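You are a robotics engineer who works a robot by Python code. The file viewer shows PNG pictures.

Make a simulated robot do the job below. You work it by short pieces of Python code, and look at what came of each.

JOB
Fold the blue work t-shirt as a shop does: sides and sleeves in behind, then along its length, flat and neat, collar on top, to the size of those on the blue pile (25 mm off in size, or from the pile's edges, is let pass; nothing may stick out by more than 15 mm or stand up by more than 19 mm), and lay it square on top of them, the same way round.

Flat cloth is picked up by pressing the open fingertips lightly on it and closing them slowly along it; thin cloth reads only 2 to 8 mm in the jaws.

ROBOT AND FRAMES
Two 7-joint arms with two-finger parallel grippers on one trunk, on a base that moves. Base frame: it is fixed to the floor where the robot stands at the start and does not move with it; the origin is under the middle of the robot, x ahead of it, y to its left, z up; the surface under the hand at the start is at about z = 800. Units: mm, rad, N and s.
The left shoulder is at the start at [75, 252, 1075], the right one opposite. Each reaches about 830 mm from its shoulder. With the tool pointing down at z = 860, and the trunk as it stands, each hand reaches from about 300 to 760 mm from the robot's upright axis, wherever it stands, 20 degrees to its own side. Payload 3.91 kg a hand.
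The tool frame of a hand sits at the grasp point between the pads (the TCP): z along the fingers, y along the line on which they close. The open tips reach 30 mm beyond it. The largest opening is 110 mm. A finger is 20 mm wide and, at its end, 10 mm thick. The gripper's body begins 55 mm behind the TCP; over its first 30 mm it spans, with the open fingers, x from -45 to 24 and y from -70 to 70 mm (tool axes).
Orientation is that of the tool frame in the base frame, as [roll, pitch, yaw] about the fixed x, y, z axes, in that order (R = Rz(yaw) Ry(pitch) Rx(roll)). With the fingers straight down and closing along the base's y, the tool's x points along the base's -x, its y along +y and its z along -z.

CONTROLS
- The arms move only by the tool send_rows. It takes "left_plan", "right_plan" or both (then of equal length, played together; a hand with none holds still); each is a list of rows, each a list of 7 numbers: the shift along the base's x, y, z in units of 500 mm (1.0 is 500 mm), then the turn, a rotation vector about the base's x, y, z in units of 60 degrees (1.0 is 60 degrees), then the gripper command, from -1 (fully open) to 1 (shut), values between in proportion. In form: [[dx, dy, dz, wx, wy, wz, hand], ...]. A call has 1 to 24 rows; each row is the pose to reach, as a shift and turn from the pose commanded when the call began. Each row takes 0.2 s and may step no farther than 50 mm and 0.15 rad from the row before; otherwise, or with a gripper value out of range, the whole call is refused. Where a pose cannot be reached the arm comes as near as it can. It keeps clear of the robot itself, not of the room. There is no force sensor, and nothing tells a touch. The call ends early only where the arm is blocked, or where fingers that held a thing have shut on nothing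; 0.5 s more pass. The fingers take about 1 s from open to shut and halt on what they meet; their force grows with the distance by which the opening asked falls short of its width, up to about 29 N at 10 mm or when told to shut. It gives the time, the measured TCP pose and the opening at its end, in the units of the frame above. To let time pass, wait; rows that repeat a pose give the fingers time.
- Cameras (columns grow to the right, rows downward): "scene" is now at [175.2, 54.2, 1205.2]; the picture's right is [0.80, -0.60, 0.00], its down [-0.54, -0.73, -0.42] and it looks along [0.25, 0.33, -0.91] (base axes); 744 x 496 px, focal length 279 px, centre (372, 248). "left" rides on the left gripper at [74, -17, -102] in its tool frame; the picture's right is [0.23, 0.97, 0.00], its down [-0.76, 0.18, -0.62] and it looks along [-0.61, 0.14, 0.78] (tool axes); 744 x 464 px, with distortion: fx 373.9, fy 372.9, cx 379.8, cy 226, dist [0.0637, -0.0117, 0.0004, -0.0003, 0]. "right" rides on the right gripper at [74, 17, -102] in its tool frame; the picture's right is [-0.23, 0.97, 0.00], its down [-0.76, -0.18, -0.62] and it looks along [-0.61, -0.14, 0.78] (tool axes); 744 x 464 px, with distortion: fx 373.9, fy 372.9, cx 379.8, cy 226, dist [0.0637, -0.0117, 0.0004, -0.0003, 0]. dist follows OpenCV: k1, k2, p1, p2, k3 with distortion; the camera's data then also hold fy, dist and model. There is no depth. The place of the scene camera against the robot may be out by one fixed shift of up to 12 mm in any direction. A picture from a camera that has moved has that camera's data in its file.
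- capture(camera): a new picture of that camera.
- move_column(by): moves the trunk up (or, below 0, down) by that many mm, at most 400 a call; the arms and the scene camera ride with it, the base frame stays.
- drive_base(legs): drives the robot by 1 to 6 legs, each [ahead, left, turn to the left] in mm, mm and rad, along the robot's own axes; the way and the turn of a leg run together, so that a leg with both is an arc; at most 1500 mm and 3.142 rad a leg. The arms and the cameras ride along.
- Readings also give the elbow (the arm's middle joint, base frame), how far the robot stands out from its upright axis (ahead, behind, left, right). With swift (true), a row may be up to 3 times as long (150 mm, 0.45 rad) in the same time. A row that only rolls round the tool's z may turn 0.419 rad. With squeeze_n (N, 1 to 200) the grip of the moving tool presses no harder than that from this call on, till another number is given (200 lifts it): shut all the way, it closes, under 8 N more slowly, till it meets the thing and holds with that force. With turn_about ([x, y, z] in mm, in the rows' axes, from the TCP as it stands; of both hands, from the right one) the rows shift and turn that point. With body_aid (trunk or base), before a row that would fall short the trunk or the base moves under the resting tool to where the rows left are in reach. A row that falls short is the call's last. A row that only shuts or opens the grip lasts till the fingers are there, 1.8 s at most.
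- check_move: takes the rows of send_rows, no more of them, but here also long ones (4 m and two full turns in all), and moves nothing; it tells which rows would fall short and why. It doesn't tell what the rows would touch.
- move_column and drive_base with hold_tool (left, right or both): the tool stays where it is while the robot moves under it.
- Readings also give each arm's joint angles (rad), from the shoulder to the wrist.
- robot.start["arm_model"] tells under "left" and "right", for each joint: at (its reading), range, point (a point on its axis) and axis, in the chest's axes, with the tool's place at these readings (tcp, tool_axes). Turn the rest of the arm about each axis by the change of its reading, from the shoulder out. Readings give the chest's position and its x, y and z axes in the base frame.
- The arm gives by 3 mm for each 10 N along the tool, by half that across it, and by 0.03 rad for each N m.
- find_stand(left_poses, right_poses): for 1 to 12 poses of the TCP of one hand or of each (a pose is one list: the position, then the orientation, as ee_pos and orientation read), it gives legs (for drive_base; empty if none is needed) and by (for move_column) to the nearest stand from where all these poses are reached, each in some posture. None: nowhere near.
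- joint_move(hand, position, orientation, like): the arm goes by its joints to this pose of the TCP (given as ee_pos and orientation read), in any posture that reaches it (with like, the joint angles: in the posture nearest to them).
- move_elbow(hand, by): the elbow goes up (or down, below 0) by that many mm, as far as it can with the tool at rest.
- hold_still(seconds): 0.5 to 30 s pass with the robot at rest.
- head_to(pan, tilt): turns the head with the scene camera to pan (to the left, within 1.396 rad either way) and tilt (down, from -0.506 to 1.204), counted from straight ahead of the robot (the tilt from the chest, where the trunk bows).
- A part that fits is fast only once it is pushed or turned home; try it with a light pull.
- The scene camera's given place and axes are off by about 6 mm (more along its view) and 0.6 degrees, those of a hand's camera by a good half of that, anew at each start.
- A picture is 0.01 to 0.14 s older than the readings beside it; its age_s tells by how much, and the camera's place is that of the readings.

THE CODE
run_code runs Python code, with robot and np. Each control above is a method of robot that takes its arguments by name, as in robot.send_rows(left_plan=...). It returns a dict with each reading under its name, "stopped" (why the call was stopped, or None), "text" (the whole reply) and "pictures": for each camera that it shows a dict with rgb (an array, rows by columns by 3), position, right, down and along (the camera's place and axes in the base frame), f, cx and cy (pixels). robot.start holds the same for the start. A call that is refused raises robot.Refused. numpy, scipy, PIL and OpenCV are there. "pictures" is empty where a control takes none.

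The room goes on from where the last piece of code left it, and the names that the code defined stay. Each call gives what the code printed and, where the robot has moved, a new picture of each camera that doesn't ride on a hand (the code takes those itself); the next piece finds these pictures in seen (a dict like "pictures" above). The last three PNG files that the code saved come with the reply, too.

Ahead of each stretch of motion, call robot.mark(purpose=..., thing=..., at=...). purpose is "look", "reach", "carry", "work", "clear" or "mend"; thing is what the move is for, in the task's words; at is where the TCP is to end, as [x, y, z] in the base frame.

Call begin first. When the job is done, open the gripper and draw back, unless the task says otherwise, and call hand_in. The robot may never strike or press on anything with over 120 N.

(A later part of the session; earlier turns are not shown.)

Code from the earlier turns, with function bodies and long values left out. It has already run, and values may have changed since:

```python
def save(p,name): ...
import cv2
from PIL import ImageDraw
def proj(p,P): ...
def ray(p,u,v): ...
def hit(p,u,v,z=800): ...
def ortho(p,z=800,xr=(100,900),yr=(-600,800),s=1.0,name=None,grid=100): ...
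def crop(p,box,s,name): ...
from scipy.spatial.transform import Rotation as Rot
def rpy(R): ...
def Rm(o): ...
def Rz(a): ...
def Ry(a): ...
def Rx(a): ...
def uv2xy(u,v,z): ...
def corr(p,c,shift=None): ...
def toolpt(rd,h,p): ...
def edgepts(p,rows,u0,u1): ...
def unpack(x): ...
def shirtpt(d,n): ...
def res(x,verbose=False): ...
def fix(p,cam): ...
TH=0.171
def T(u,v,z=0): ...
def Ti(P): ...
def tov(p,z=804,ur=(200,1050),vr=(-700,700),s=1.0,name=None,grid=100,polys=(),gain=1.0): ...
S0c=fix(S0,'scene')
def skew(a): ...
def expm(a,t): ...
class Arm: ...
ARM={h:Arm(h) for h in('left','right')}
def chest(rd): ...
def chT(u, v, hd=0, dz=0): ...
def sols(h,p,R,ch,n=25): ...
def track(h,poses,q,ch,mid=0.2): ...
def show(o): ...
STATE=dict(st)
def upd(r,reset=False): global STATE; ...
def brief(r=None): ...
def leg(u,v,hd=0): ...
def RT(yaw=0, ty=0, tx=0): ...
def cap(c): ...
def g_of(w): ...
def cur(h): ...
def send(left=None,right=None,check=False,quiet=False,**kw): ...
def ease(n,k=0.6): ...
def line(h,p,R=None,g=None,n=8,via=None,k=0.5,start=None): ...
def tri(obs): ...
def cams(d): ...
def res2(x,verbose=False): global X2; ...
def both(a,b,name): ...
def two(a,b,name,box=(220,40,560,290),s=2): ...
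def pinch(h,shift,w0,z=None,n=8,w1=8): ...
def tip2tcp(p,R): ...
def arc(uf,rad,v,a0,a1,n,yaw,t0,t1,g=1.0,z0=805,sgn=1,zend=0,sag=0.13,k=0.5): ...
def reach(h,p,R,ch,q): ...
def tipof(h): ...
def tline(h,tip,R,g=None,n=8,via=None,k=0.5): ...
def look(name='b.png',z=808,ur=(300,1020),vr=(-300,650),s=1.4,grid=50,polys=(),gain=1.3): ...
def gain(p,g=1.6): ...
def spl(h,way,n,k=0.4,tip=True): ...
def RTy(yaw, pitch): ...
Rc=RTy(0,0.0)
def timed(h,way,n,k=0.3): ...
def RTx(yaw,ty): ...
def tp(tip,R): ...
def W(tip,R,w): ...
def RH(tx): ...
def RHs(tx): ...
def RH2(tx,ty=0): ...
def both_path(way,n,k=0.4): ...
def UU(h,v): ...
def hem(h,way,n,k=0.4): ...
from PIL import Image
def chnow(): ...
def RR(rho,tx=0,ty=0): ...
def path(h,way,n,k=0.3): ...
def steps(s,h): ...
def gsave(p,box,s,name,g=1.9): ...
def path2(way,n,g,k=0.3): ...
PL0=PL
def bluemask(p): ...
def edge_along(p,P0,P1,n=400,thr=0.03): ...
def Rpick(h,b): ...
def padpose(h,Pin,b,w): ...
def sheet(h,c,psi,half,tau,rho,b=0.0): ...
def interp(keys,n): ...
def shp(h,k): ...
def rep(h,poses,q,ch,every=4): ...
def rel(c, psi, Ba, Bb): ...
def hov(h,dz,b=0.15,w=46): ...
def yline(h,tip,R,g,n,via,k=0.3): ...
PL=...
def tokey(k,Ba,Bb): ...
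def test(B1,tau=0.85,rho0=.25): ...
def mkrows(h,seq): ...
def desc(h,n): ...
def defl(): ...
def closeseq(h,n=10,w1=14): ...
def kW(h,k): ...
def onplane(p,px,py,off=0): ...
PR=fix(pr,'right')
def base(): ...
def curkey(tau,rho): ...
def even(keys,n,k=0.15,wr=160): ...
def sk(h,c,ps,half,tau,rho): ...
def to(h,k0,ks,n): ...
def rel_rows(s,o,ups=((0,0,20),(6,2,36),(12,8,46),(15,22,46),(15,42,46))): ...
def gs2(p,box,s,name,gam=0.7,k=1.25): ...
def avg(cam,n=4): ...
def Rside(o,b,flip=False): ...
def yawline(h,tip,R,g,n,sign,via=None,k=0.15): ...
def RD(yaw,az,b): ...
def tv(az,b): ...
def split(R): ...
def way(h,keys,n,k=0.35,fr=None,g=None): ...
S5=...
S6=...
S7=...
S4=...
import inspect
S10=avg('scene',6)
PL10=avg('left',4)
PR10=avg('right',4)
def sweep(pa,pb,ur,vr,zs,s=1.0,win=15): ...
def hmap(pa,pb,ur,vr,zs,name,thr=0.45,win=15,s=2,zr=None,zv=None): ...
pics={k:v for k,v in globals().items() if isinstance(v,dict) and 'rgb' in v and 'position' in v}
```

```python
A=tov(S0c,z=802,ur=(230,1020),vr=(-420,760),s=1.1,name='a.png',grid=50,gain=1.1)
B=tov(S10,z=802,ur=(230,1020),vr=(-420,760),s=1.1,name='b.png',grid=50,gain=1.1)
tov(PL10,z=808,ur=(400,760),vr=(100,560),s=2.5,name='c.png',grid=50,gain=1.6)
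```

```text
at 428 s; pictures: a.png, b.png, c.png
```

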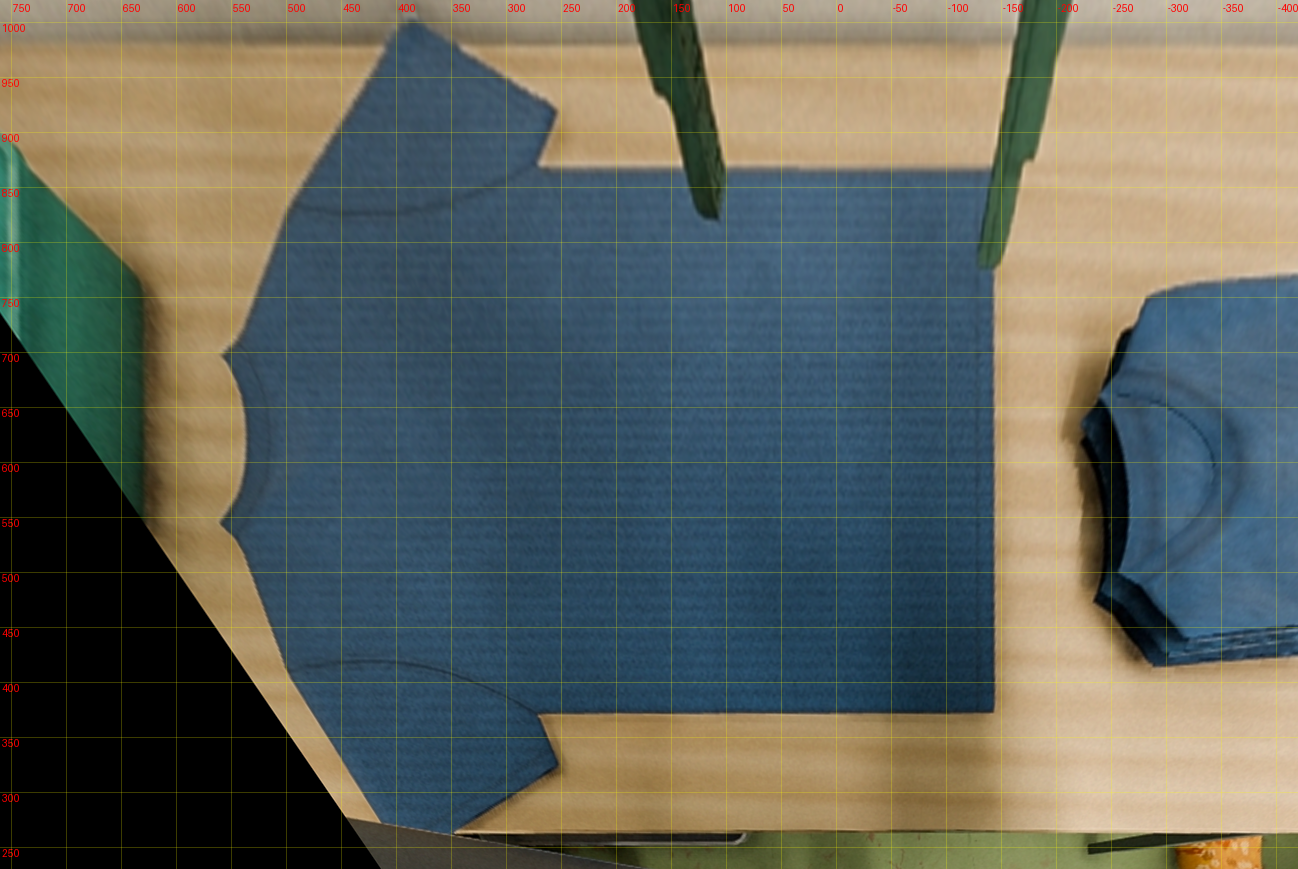

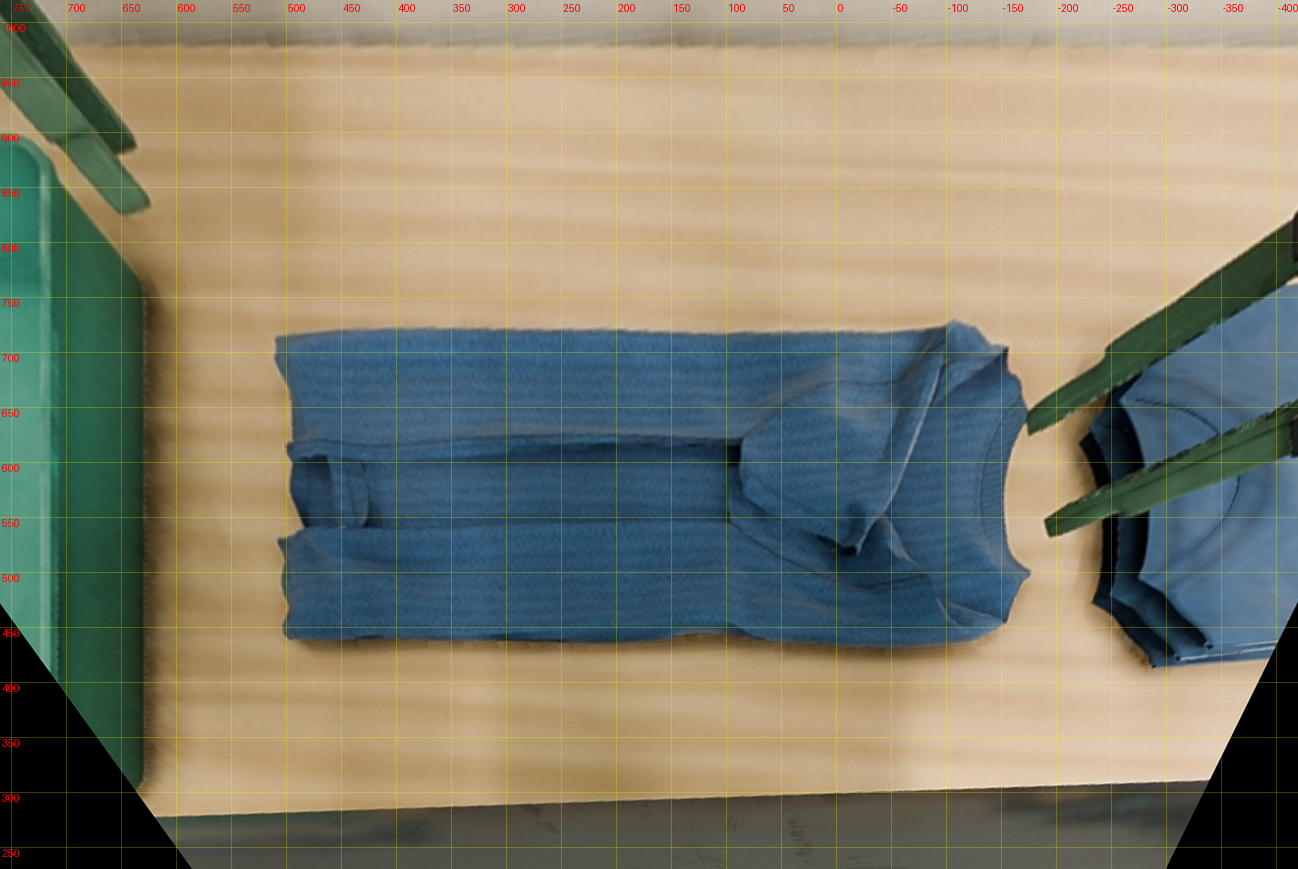

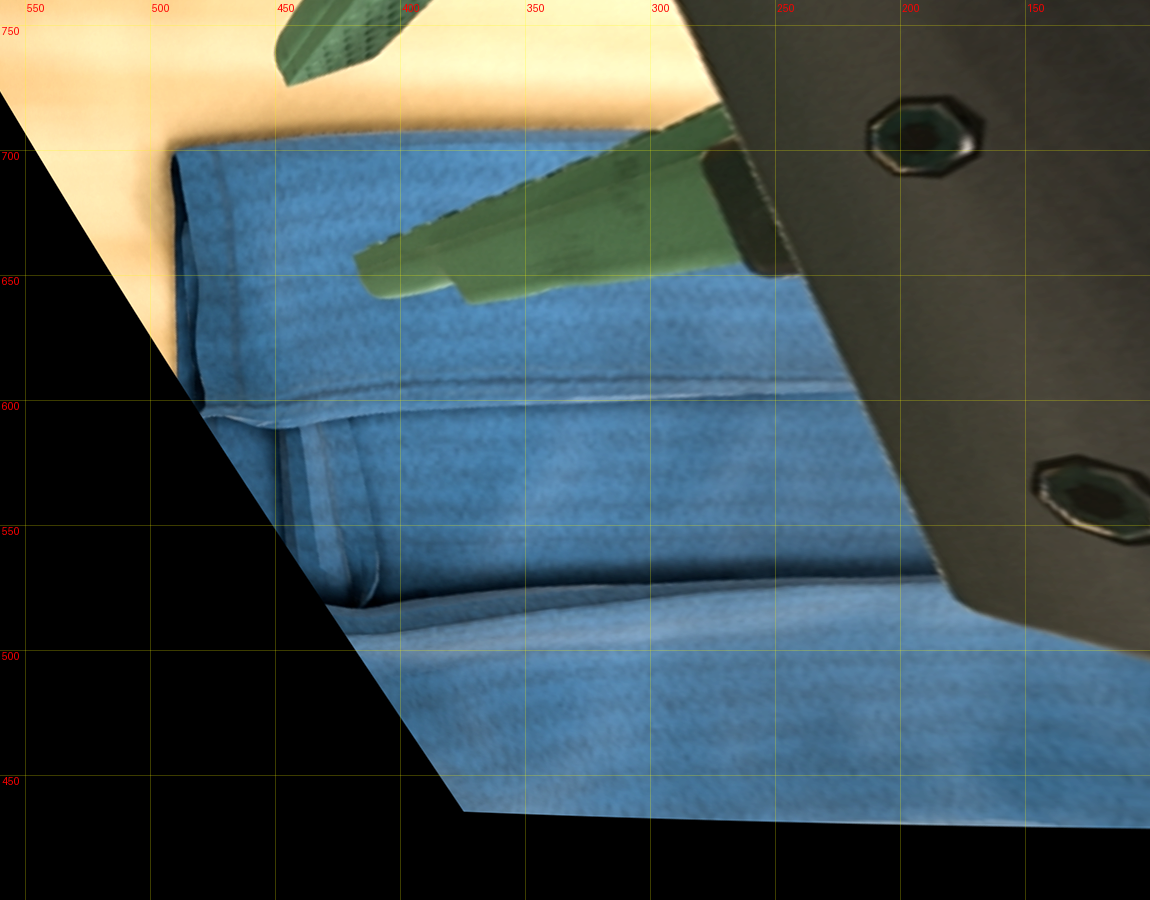

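```python
gs2(S10,(130,110,250,260),7,'a.png'); gs2(PL10,(140,0,500,200),3.8,'b.png')
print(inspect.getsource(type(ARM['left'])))
def Rc(yaw,out,beta,az=0,lean=0):
    """side pinch: rolled to yaw, leaned inward by beta about the edge, and by lean about the closing line so as to point toward az"""
    o=np.array([out[0],out[1],0.]); R=Rot.from_rotvec(np.cross([0,0,1.],o)*beta).as_matrix()
    t=np.cross([0,0,1.],o); t=t if t@[np.cos(az),np.sin(az),0]>0 else -t
    return R@Rot.from_rotvec(np.cross([0,0,-1.],t)*lean).as_matrix()@RT(yaw)
oR=(-np.cos(.33),np.sin(.33)); oL=(np.cos(.33),np.sin(.33))
for B in [(54,125,0.038),(60,140,0.14),(60,140,0.2),(60,140,0.3)]:
    ch=chT(*B,dz=-5)
    for lean in (0.3,0.45,0.6,0.75):
        R=Rc(-1.9,oR,0.15,np.pi/2,lean); p=tip2tcp((445,482,808),R)
        q=np.array(STATE['right_joint angles']); p0,R0_,_=cur('right')
        sq=line('right',p,R,n=12); o=track('right',[(a,b) for a,b,_ in sq],q,ch)
        print(B,lean,o[-1][0].round(2),round(o[-1][1],1),round(o[-1][2],3),'elb',o[-1][3][3].round(0),'wr',o[-1][3][5].round(0))
```

```text
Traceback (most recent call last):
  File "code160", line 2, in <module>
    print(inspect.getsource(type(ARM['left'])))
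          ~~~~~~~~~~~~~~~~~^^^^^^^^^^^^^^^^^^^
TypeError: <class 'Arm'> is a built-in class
at 428 s; pictures: a.png, b.png
```

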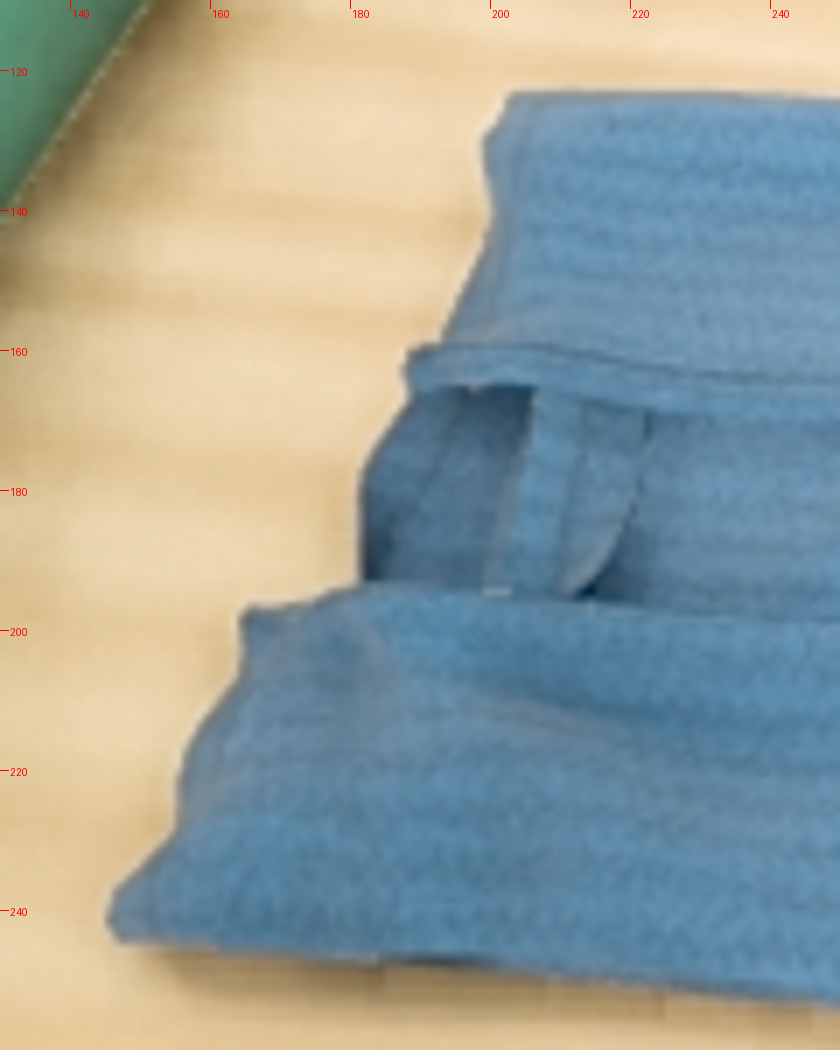

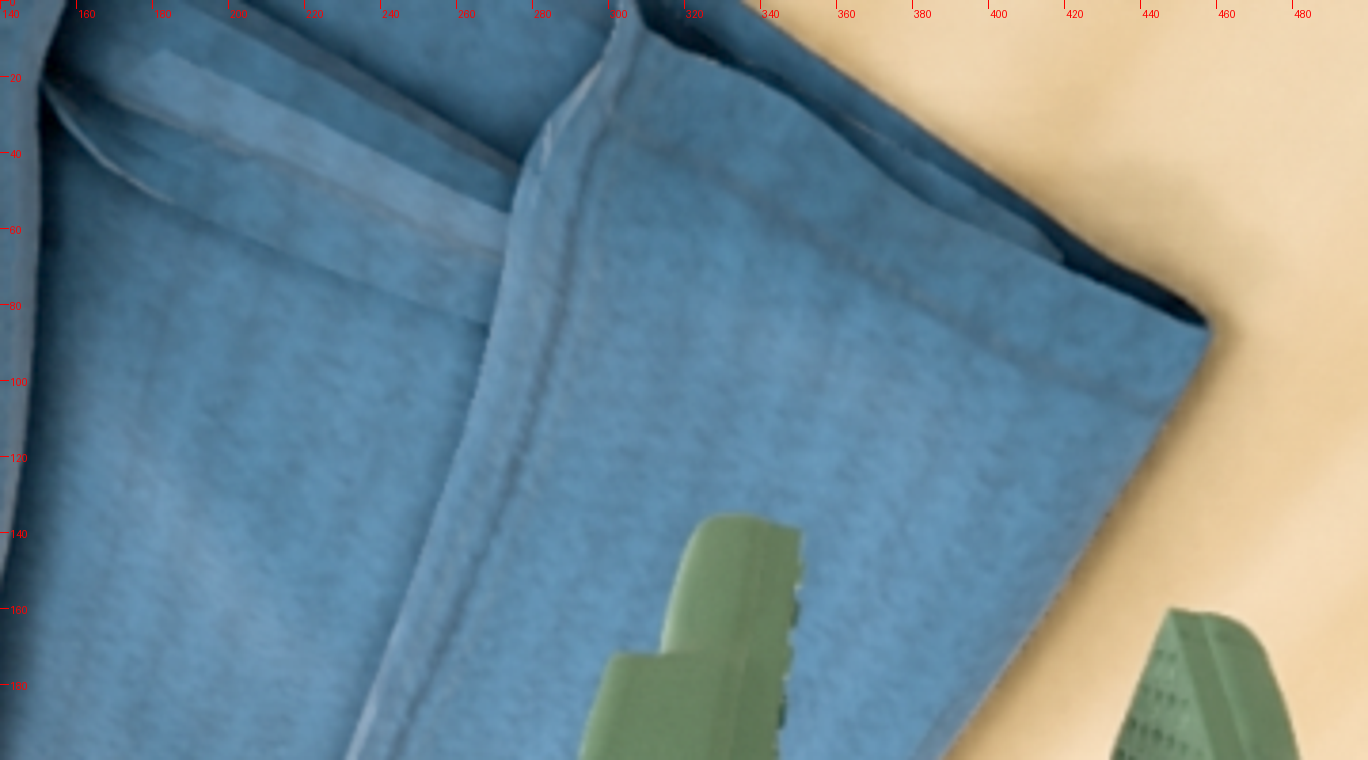

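```python
for p,n in((S4,'a.png'),(S6,'b.png'),(S7,'c.png')):
    tov(p,z=806,ur=(260,1000),vr=(-260,620),s=1.4,name=n,grid=50,gain=1.4)
```

```text
at 428 s; pictures: a.png, b.png, c.png
```

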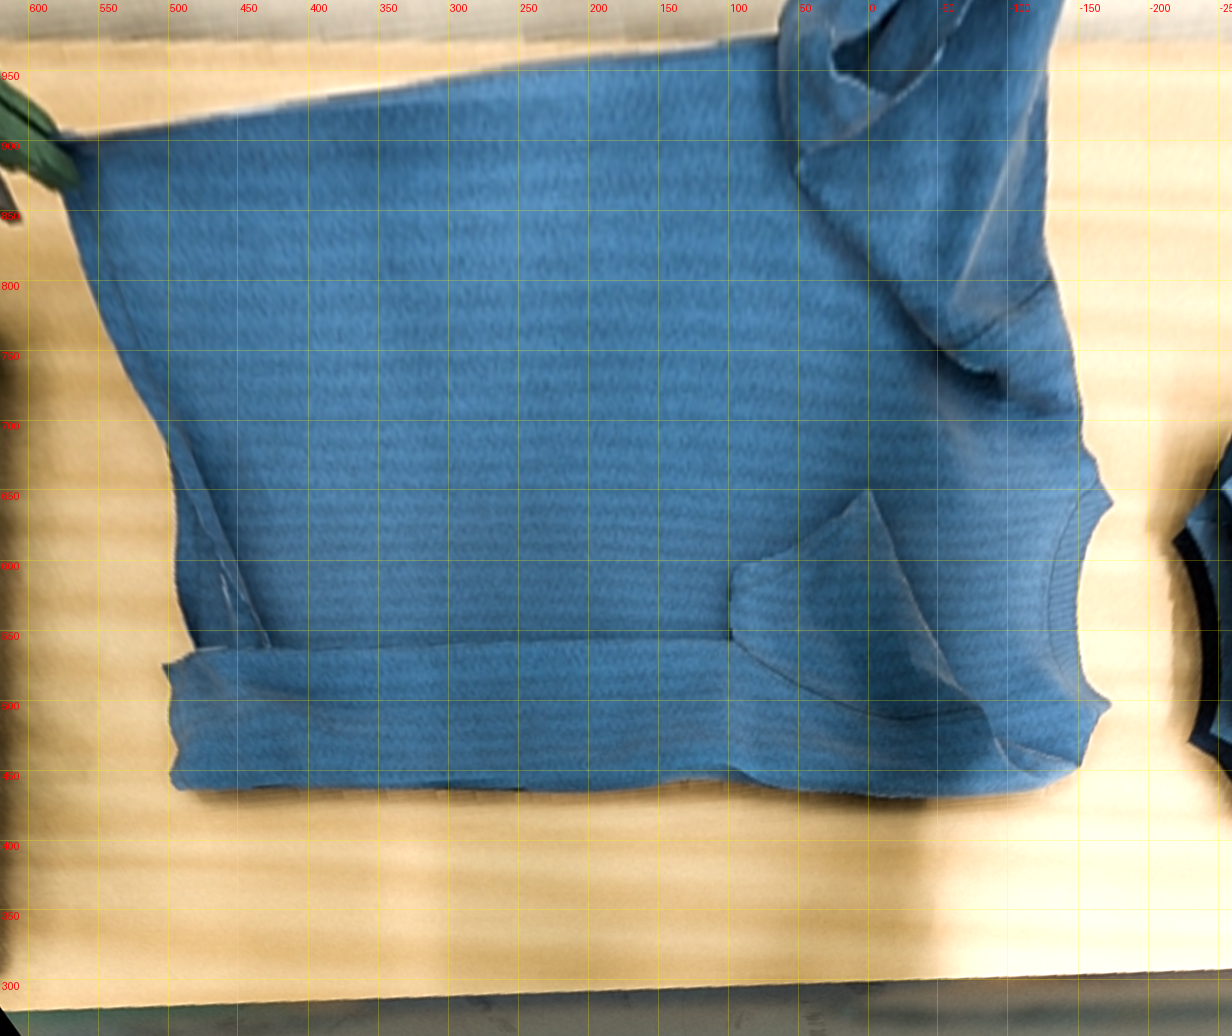

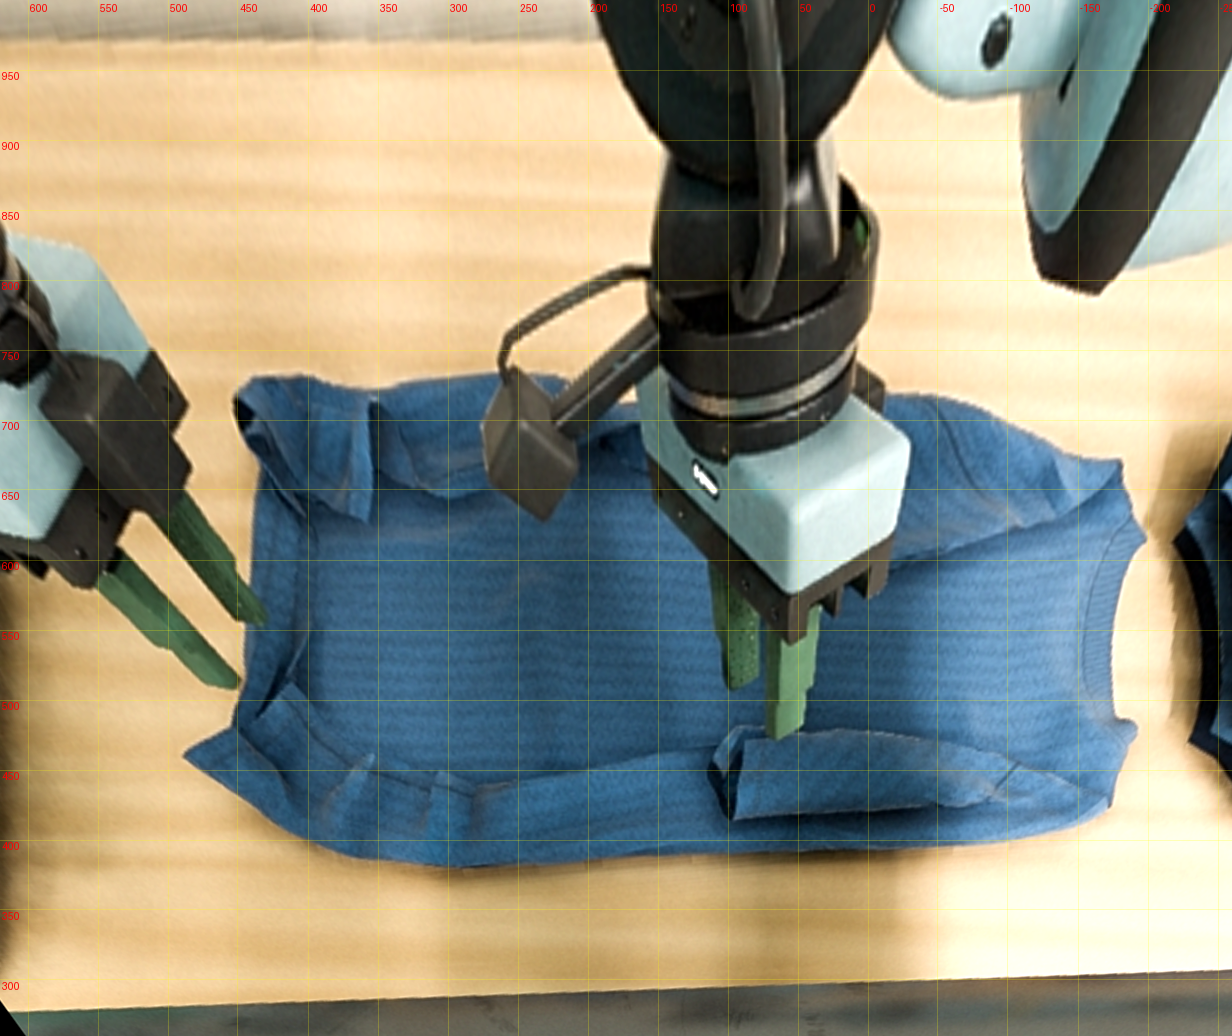

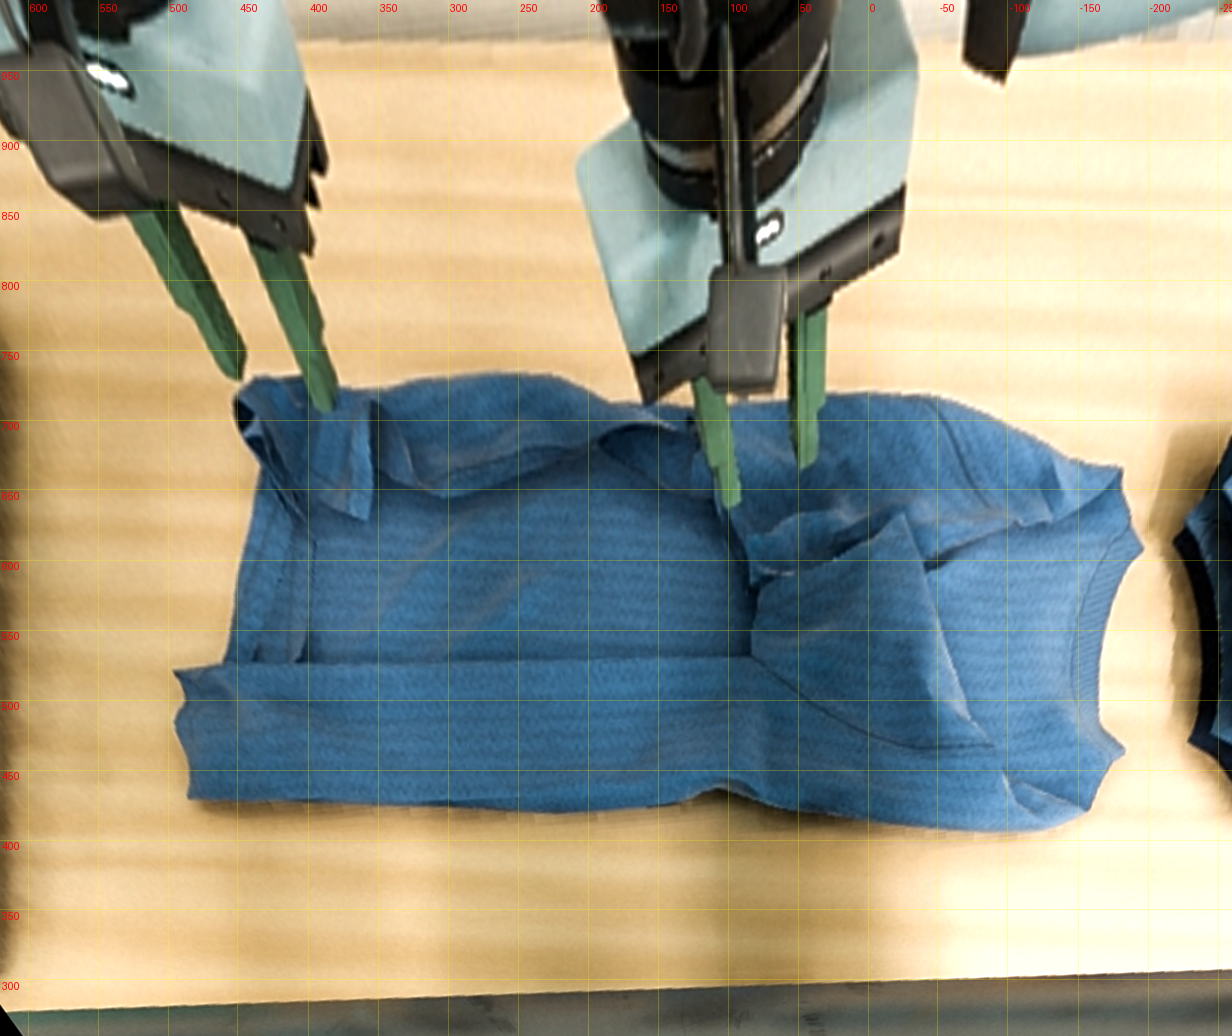

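```python
ks=[k for k in pics if k not in('p',)]
ks=ks[ks.index('L9'):]
tiles=[]
for k in ks:
    I=Image.fromarray(np.clip(255*(pics[k]['rgb']/255.)**0.75*1.15,0,255).astype(np.uint8)).resize((248,160)); ImageDraw.Draw(I).text((3,3),k,fill=(255,0,0)); tiles.append(np.array(I))
while len(tiles)%6: tiles.append(np.zeros_like(tiles[0]))
Image.fromarray(np.vstack([np.hstack(tiles[i:i+6]) for i in range(0,len(tiles),6)])).save('a.png')
import glob,os
print(sorted(glob.glob('*.png'),key=os.path.getmtime))
```

```text
['left.png', 'right.png', 'o.png', 'd.png', 'x.png', 'b.png', 'c.png', 'a.png']
at 428 s; pictures: a.png
```

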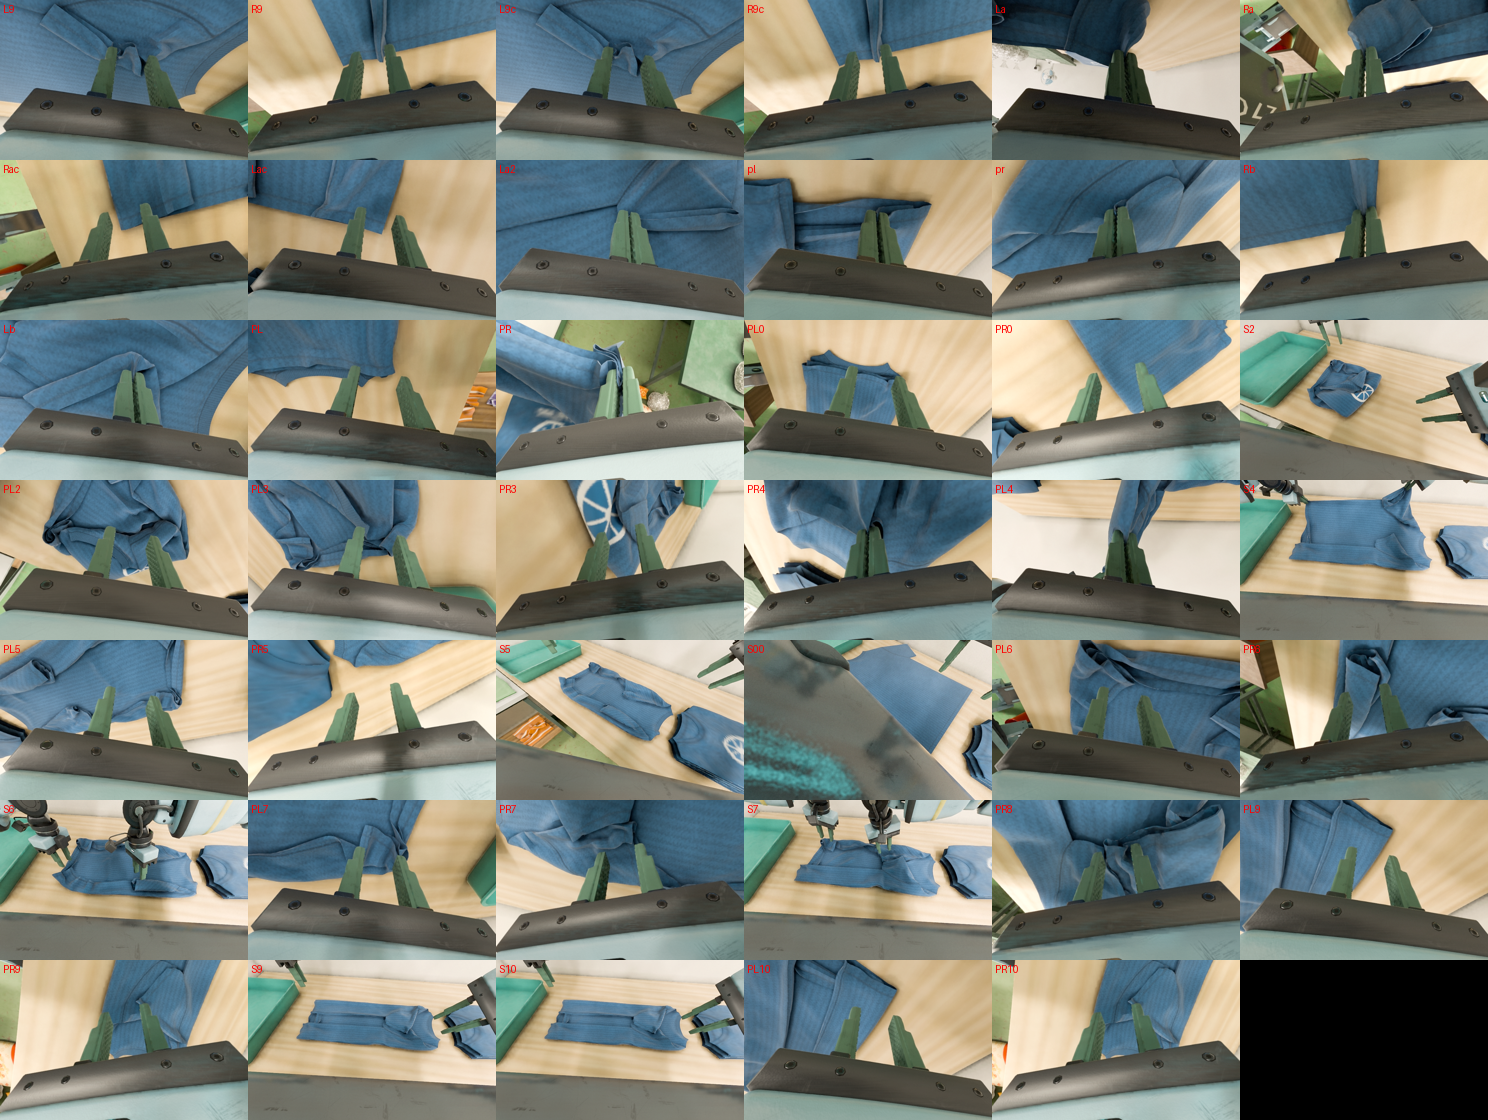

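```python
gsave(PL0,(100,40,560,340),3,'a.png'); gsave(PR,(0,0,744,464),1.8,'b.png'); gsave(PL,(0,0,744,464),1.8,'c.png')
```

```text
at 428 s; pictures: a.png, b.png, c.png
```

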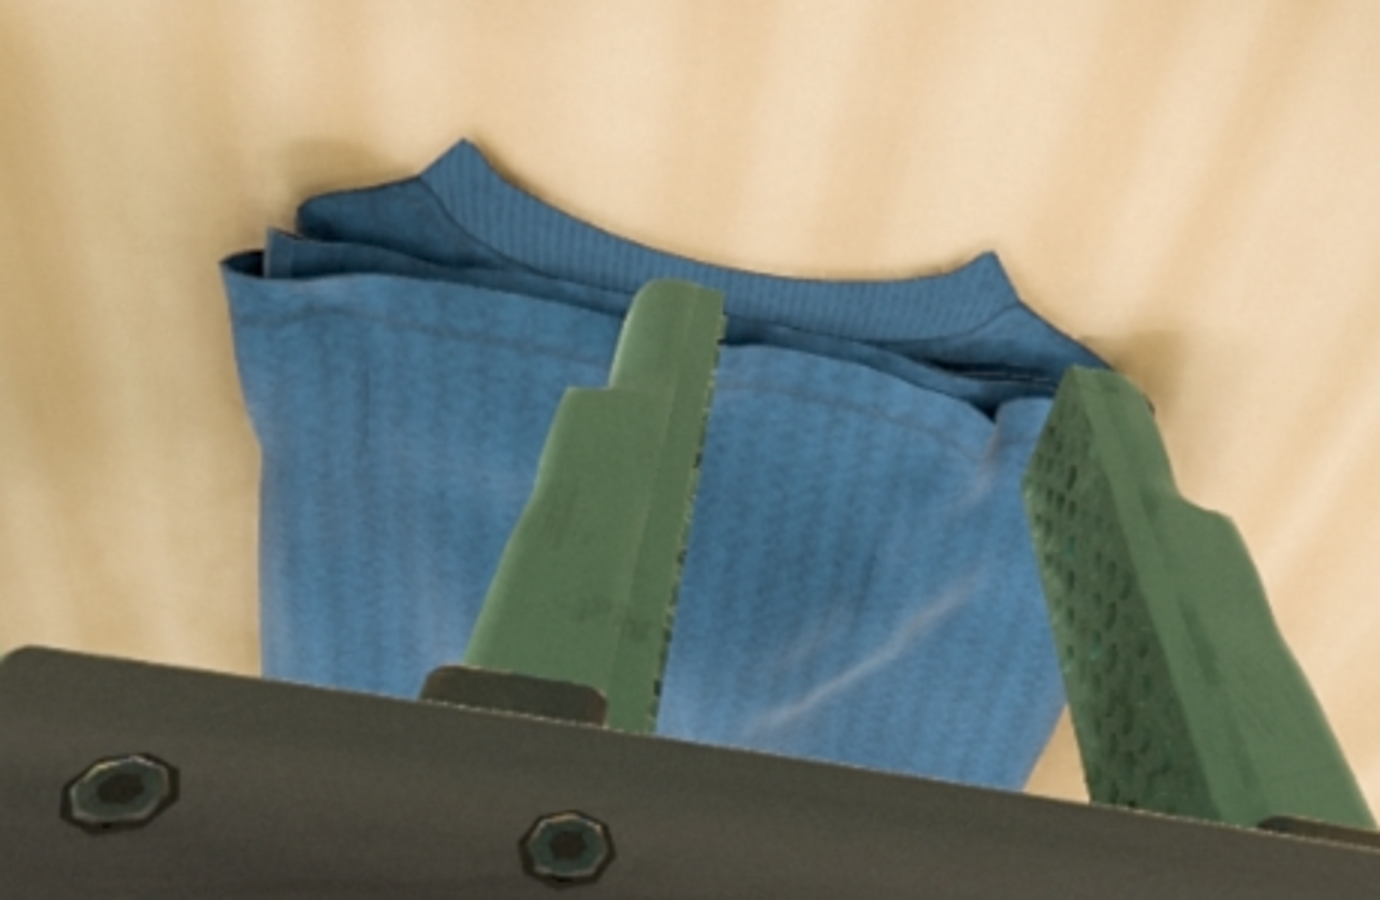

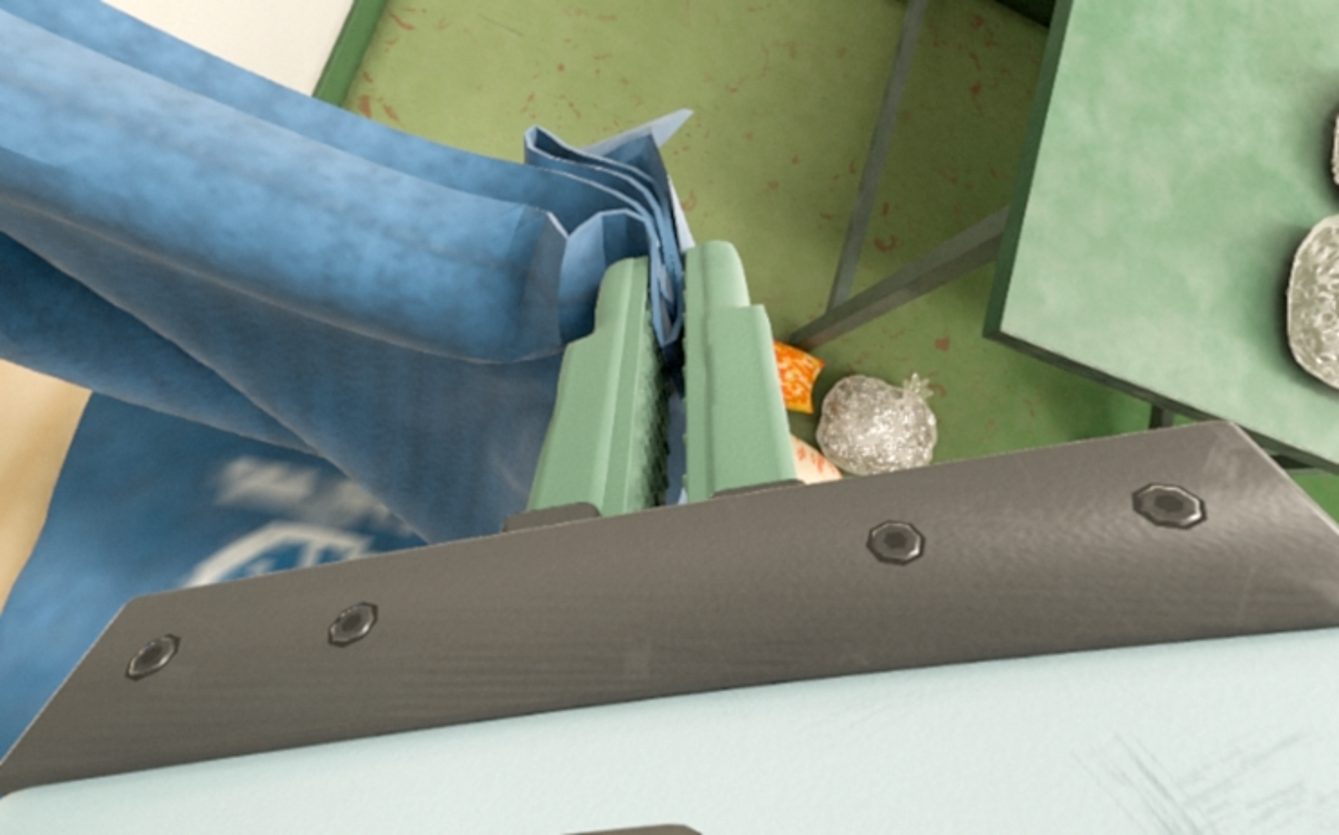

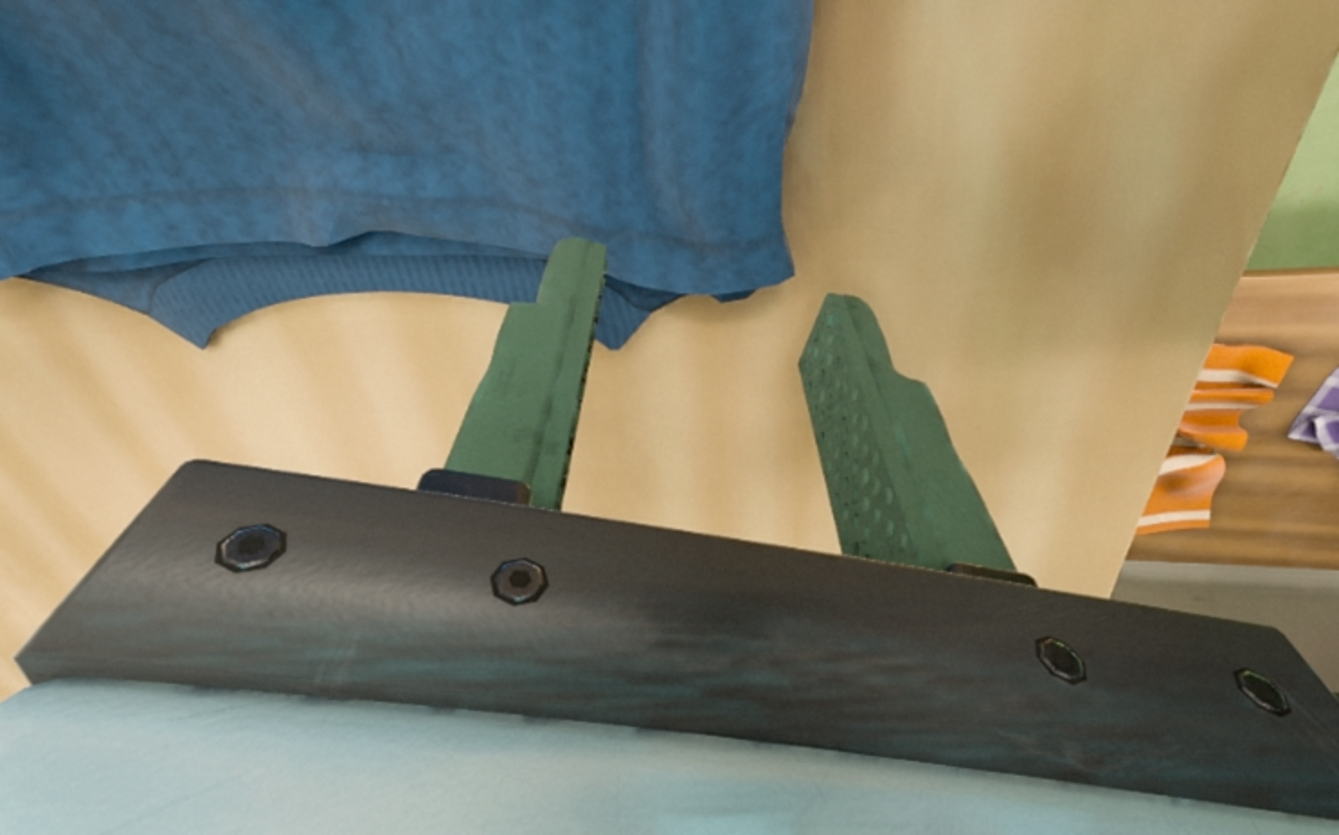

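```python
R=RT(-0.99)
s1=tline('right',(484,-66,809),R,g_of(26),n=11,via=(484,-66,900),k=0.8)
s1+= [s1[-1]]
print(steps(s1,'right')); t=send(right=s1,check=True)
if 'every' in t:
    robot.mark(purpose='work',thing='near shoulder of the blue t-shirt: pat flat',at=list(T(484,-66,839)))
    send(right=s1); defl()
    a=avg('right',2); b=avg('scene',2); gsave(a,(0,0,744,464),1.6,'a.png'); gs2(b,(380,110,600,300),5,'b.png')
```

```text
[23.752  0.059]
every row is in reach
t 430.3 stopped None base [ 54.1 125.4] 0.038 chest [91.1, 146.5, 1081.4]
  left [672.6 480.  960.5] rot [-0.084  0.06  -1.244] w 36.0 q [2.395, 0.642, -1.841, 1.066, 1.871, -1.656, -0.88] elb [ 392.  568. 1139.]
  right [483.7 -68.  838.8] rot [ 0.001 -0.001 -0.994] w 24.5 q [2.292, 0.874, -1.908, 2.18, -1.602, 1.337, -0.82] elb [ 383. -351. 1100.]
left defl [-0.2 -0.9  0.6] pads [array([652.9, 473.4, 932.4]), array([686.8, 484.9, 928.9])]
right defl [-0.3 -2.  -0.2] pads [array([473.5, -74.7, 808.8]), array([494. , -61.3, 808.8])]
at 430 s; pictures: scene, a.png, b.png
```

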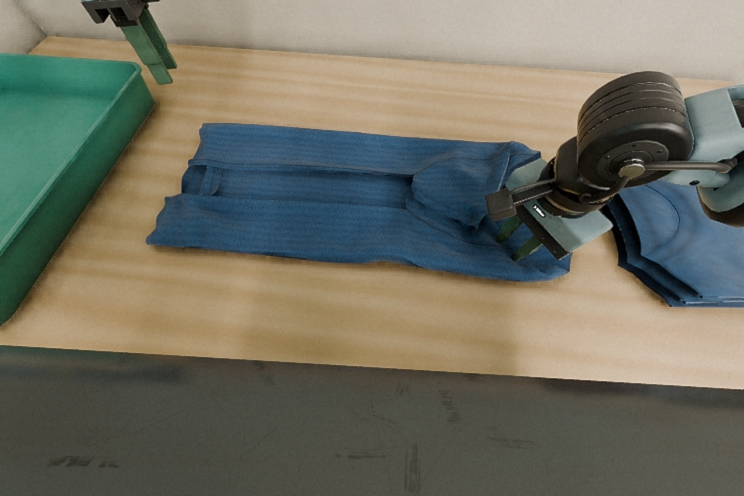

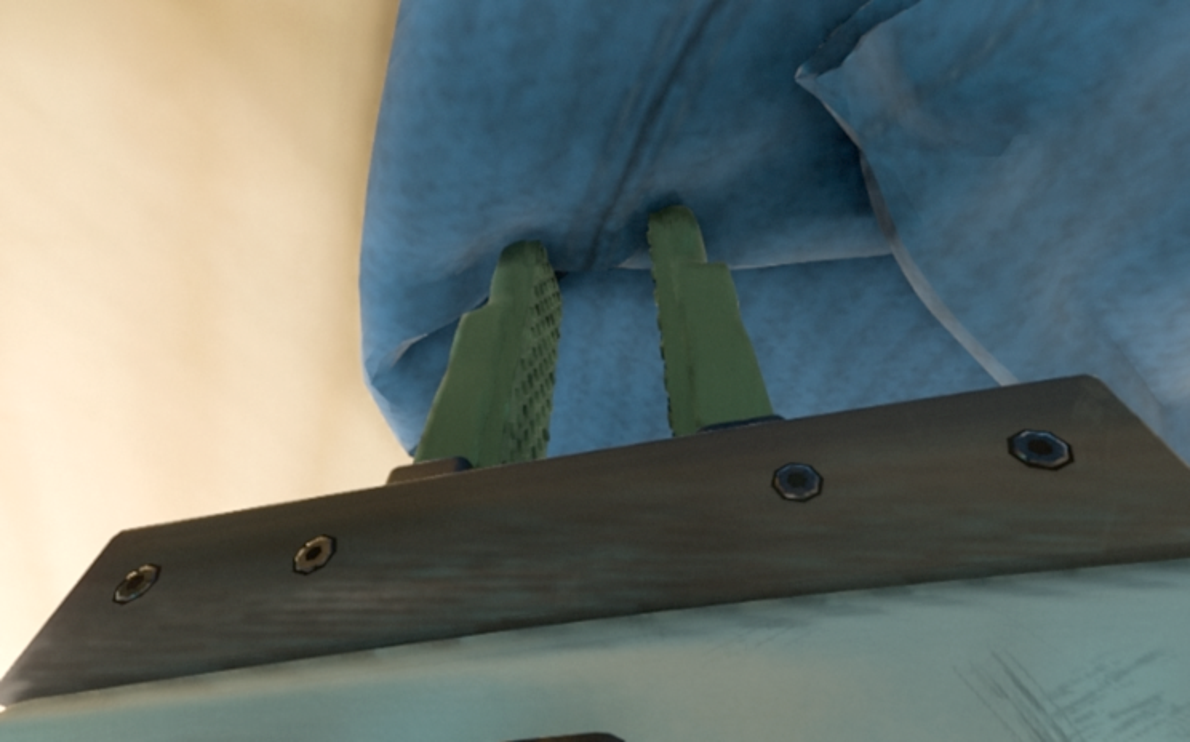

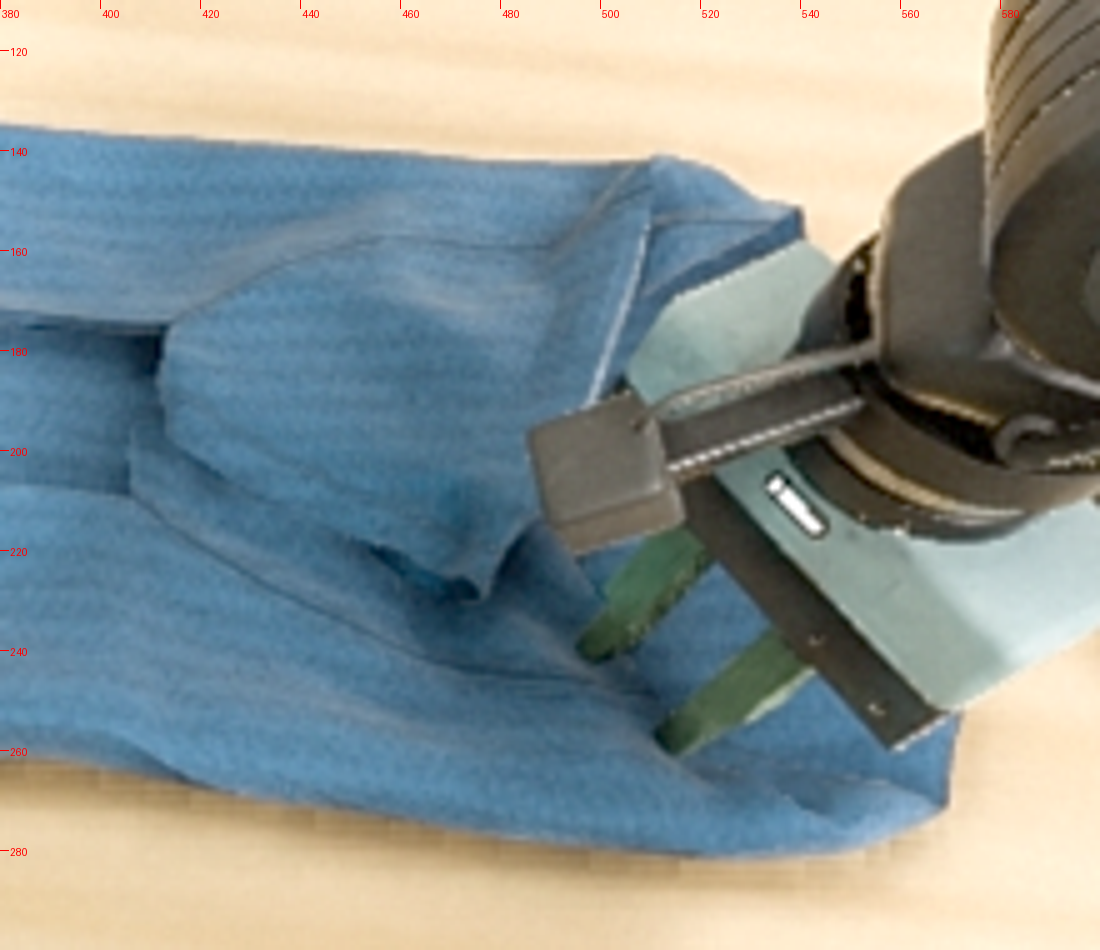

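```python
s1=[W((484,-66,806),R,26)]*2
send(right=s1,quiet=True); defl()
robot.mark(purpose='clear',thing='near shoulder of the blue t-shirt',at=list(T(500,-110,960)))
s2=tline('right',(520,-110,930),RD(-1.4,np.pi/2,0.45),g_of(30),n=7,via=(484,-66,890),k=0.3)
print(steps(s2,'right')); send(right=s2)
PR11=avg('right',4); S11=avg('scene',4); gsave(PR11,(0,0,744,464),1.8,'a.png'); gs2(S11,(380,110,600,300),6,'b.png')
```

```text
left defl [-0.3 -0.9  0.7] pads [array([652.8, 473.4, 932.5]), array([686.7, 484.9, 929. ])]
right defl [-0.3 -1.8  1.5] pads [array([473.4, -74.5, 807.5]), array([494.2, -60.9, 807.5])]
[23.245  0.101]
t 432.8 stopped None base [ 54.1 125.4] 0.038 chest [91.2, 146.6, 1081.6]
  left [672.7 480.1 960.4] rot [-0.084  0.06  -1.244] w 36.0 q [2.395, 0.642, -1.841, 1.066, 1.871, -1.656, -0.88] elb [ 392.  568. 1139.]
  right [ 519.8 -124.5  957.2] rot [ 0.373  0.315 -1.376] w 30.8 q [2.377, 1.204, -1.693, 2.018, -1.136, 1.3, -0.927] elb [ 294. -417. 1104.]
at 433 s; pictures: scene, a.png, b.png
```

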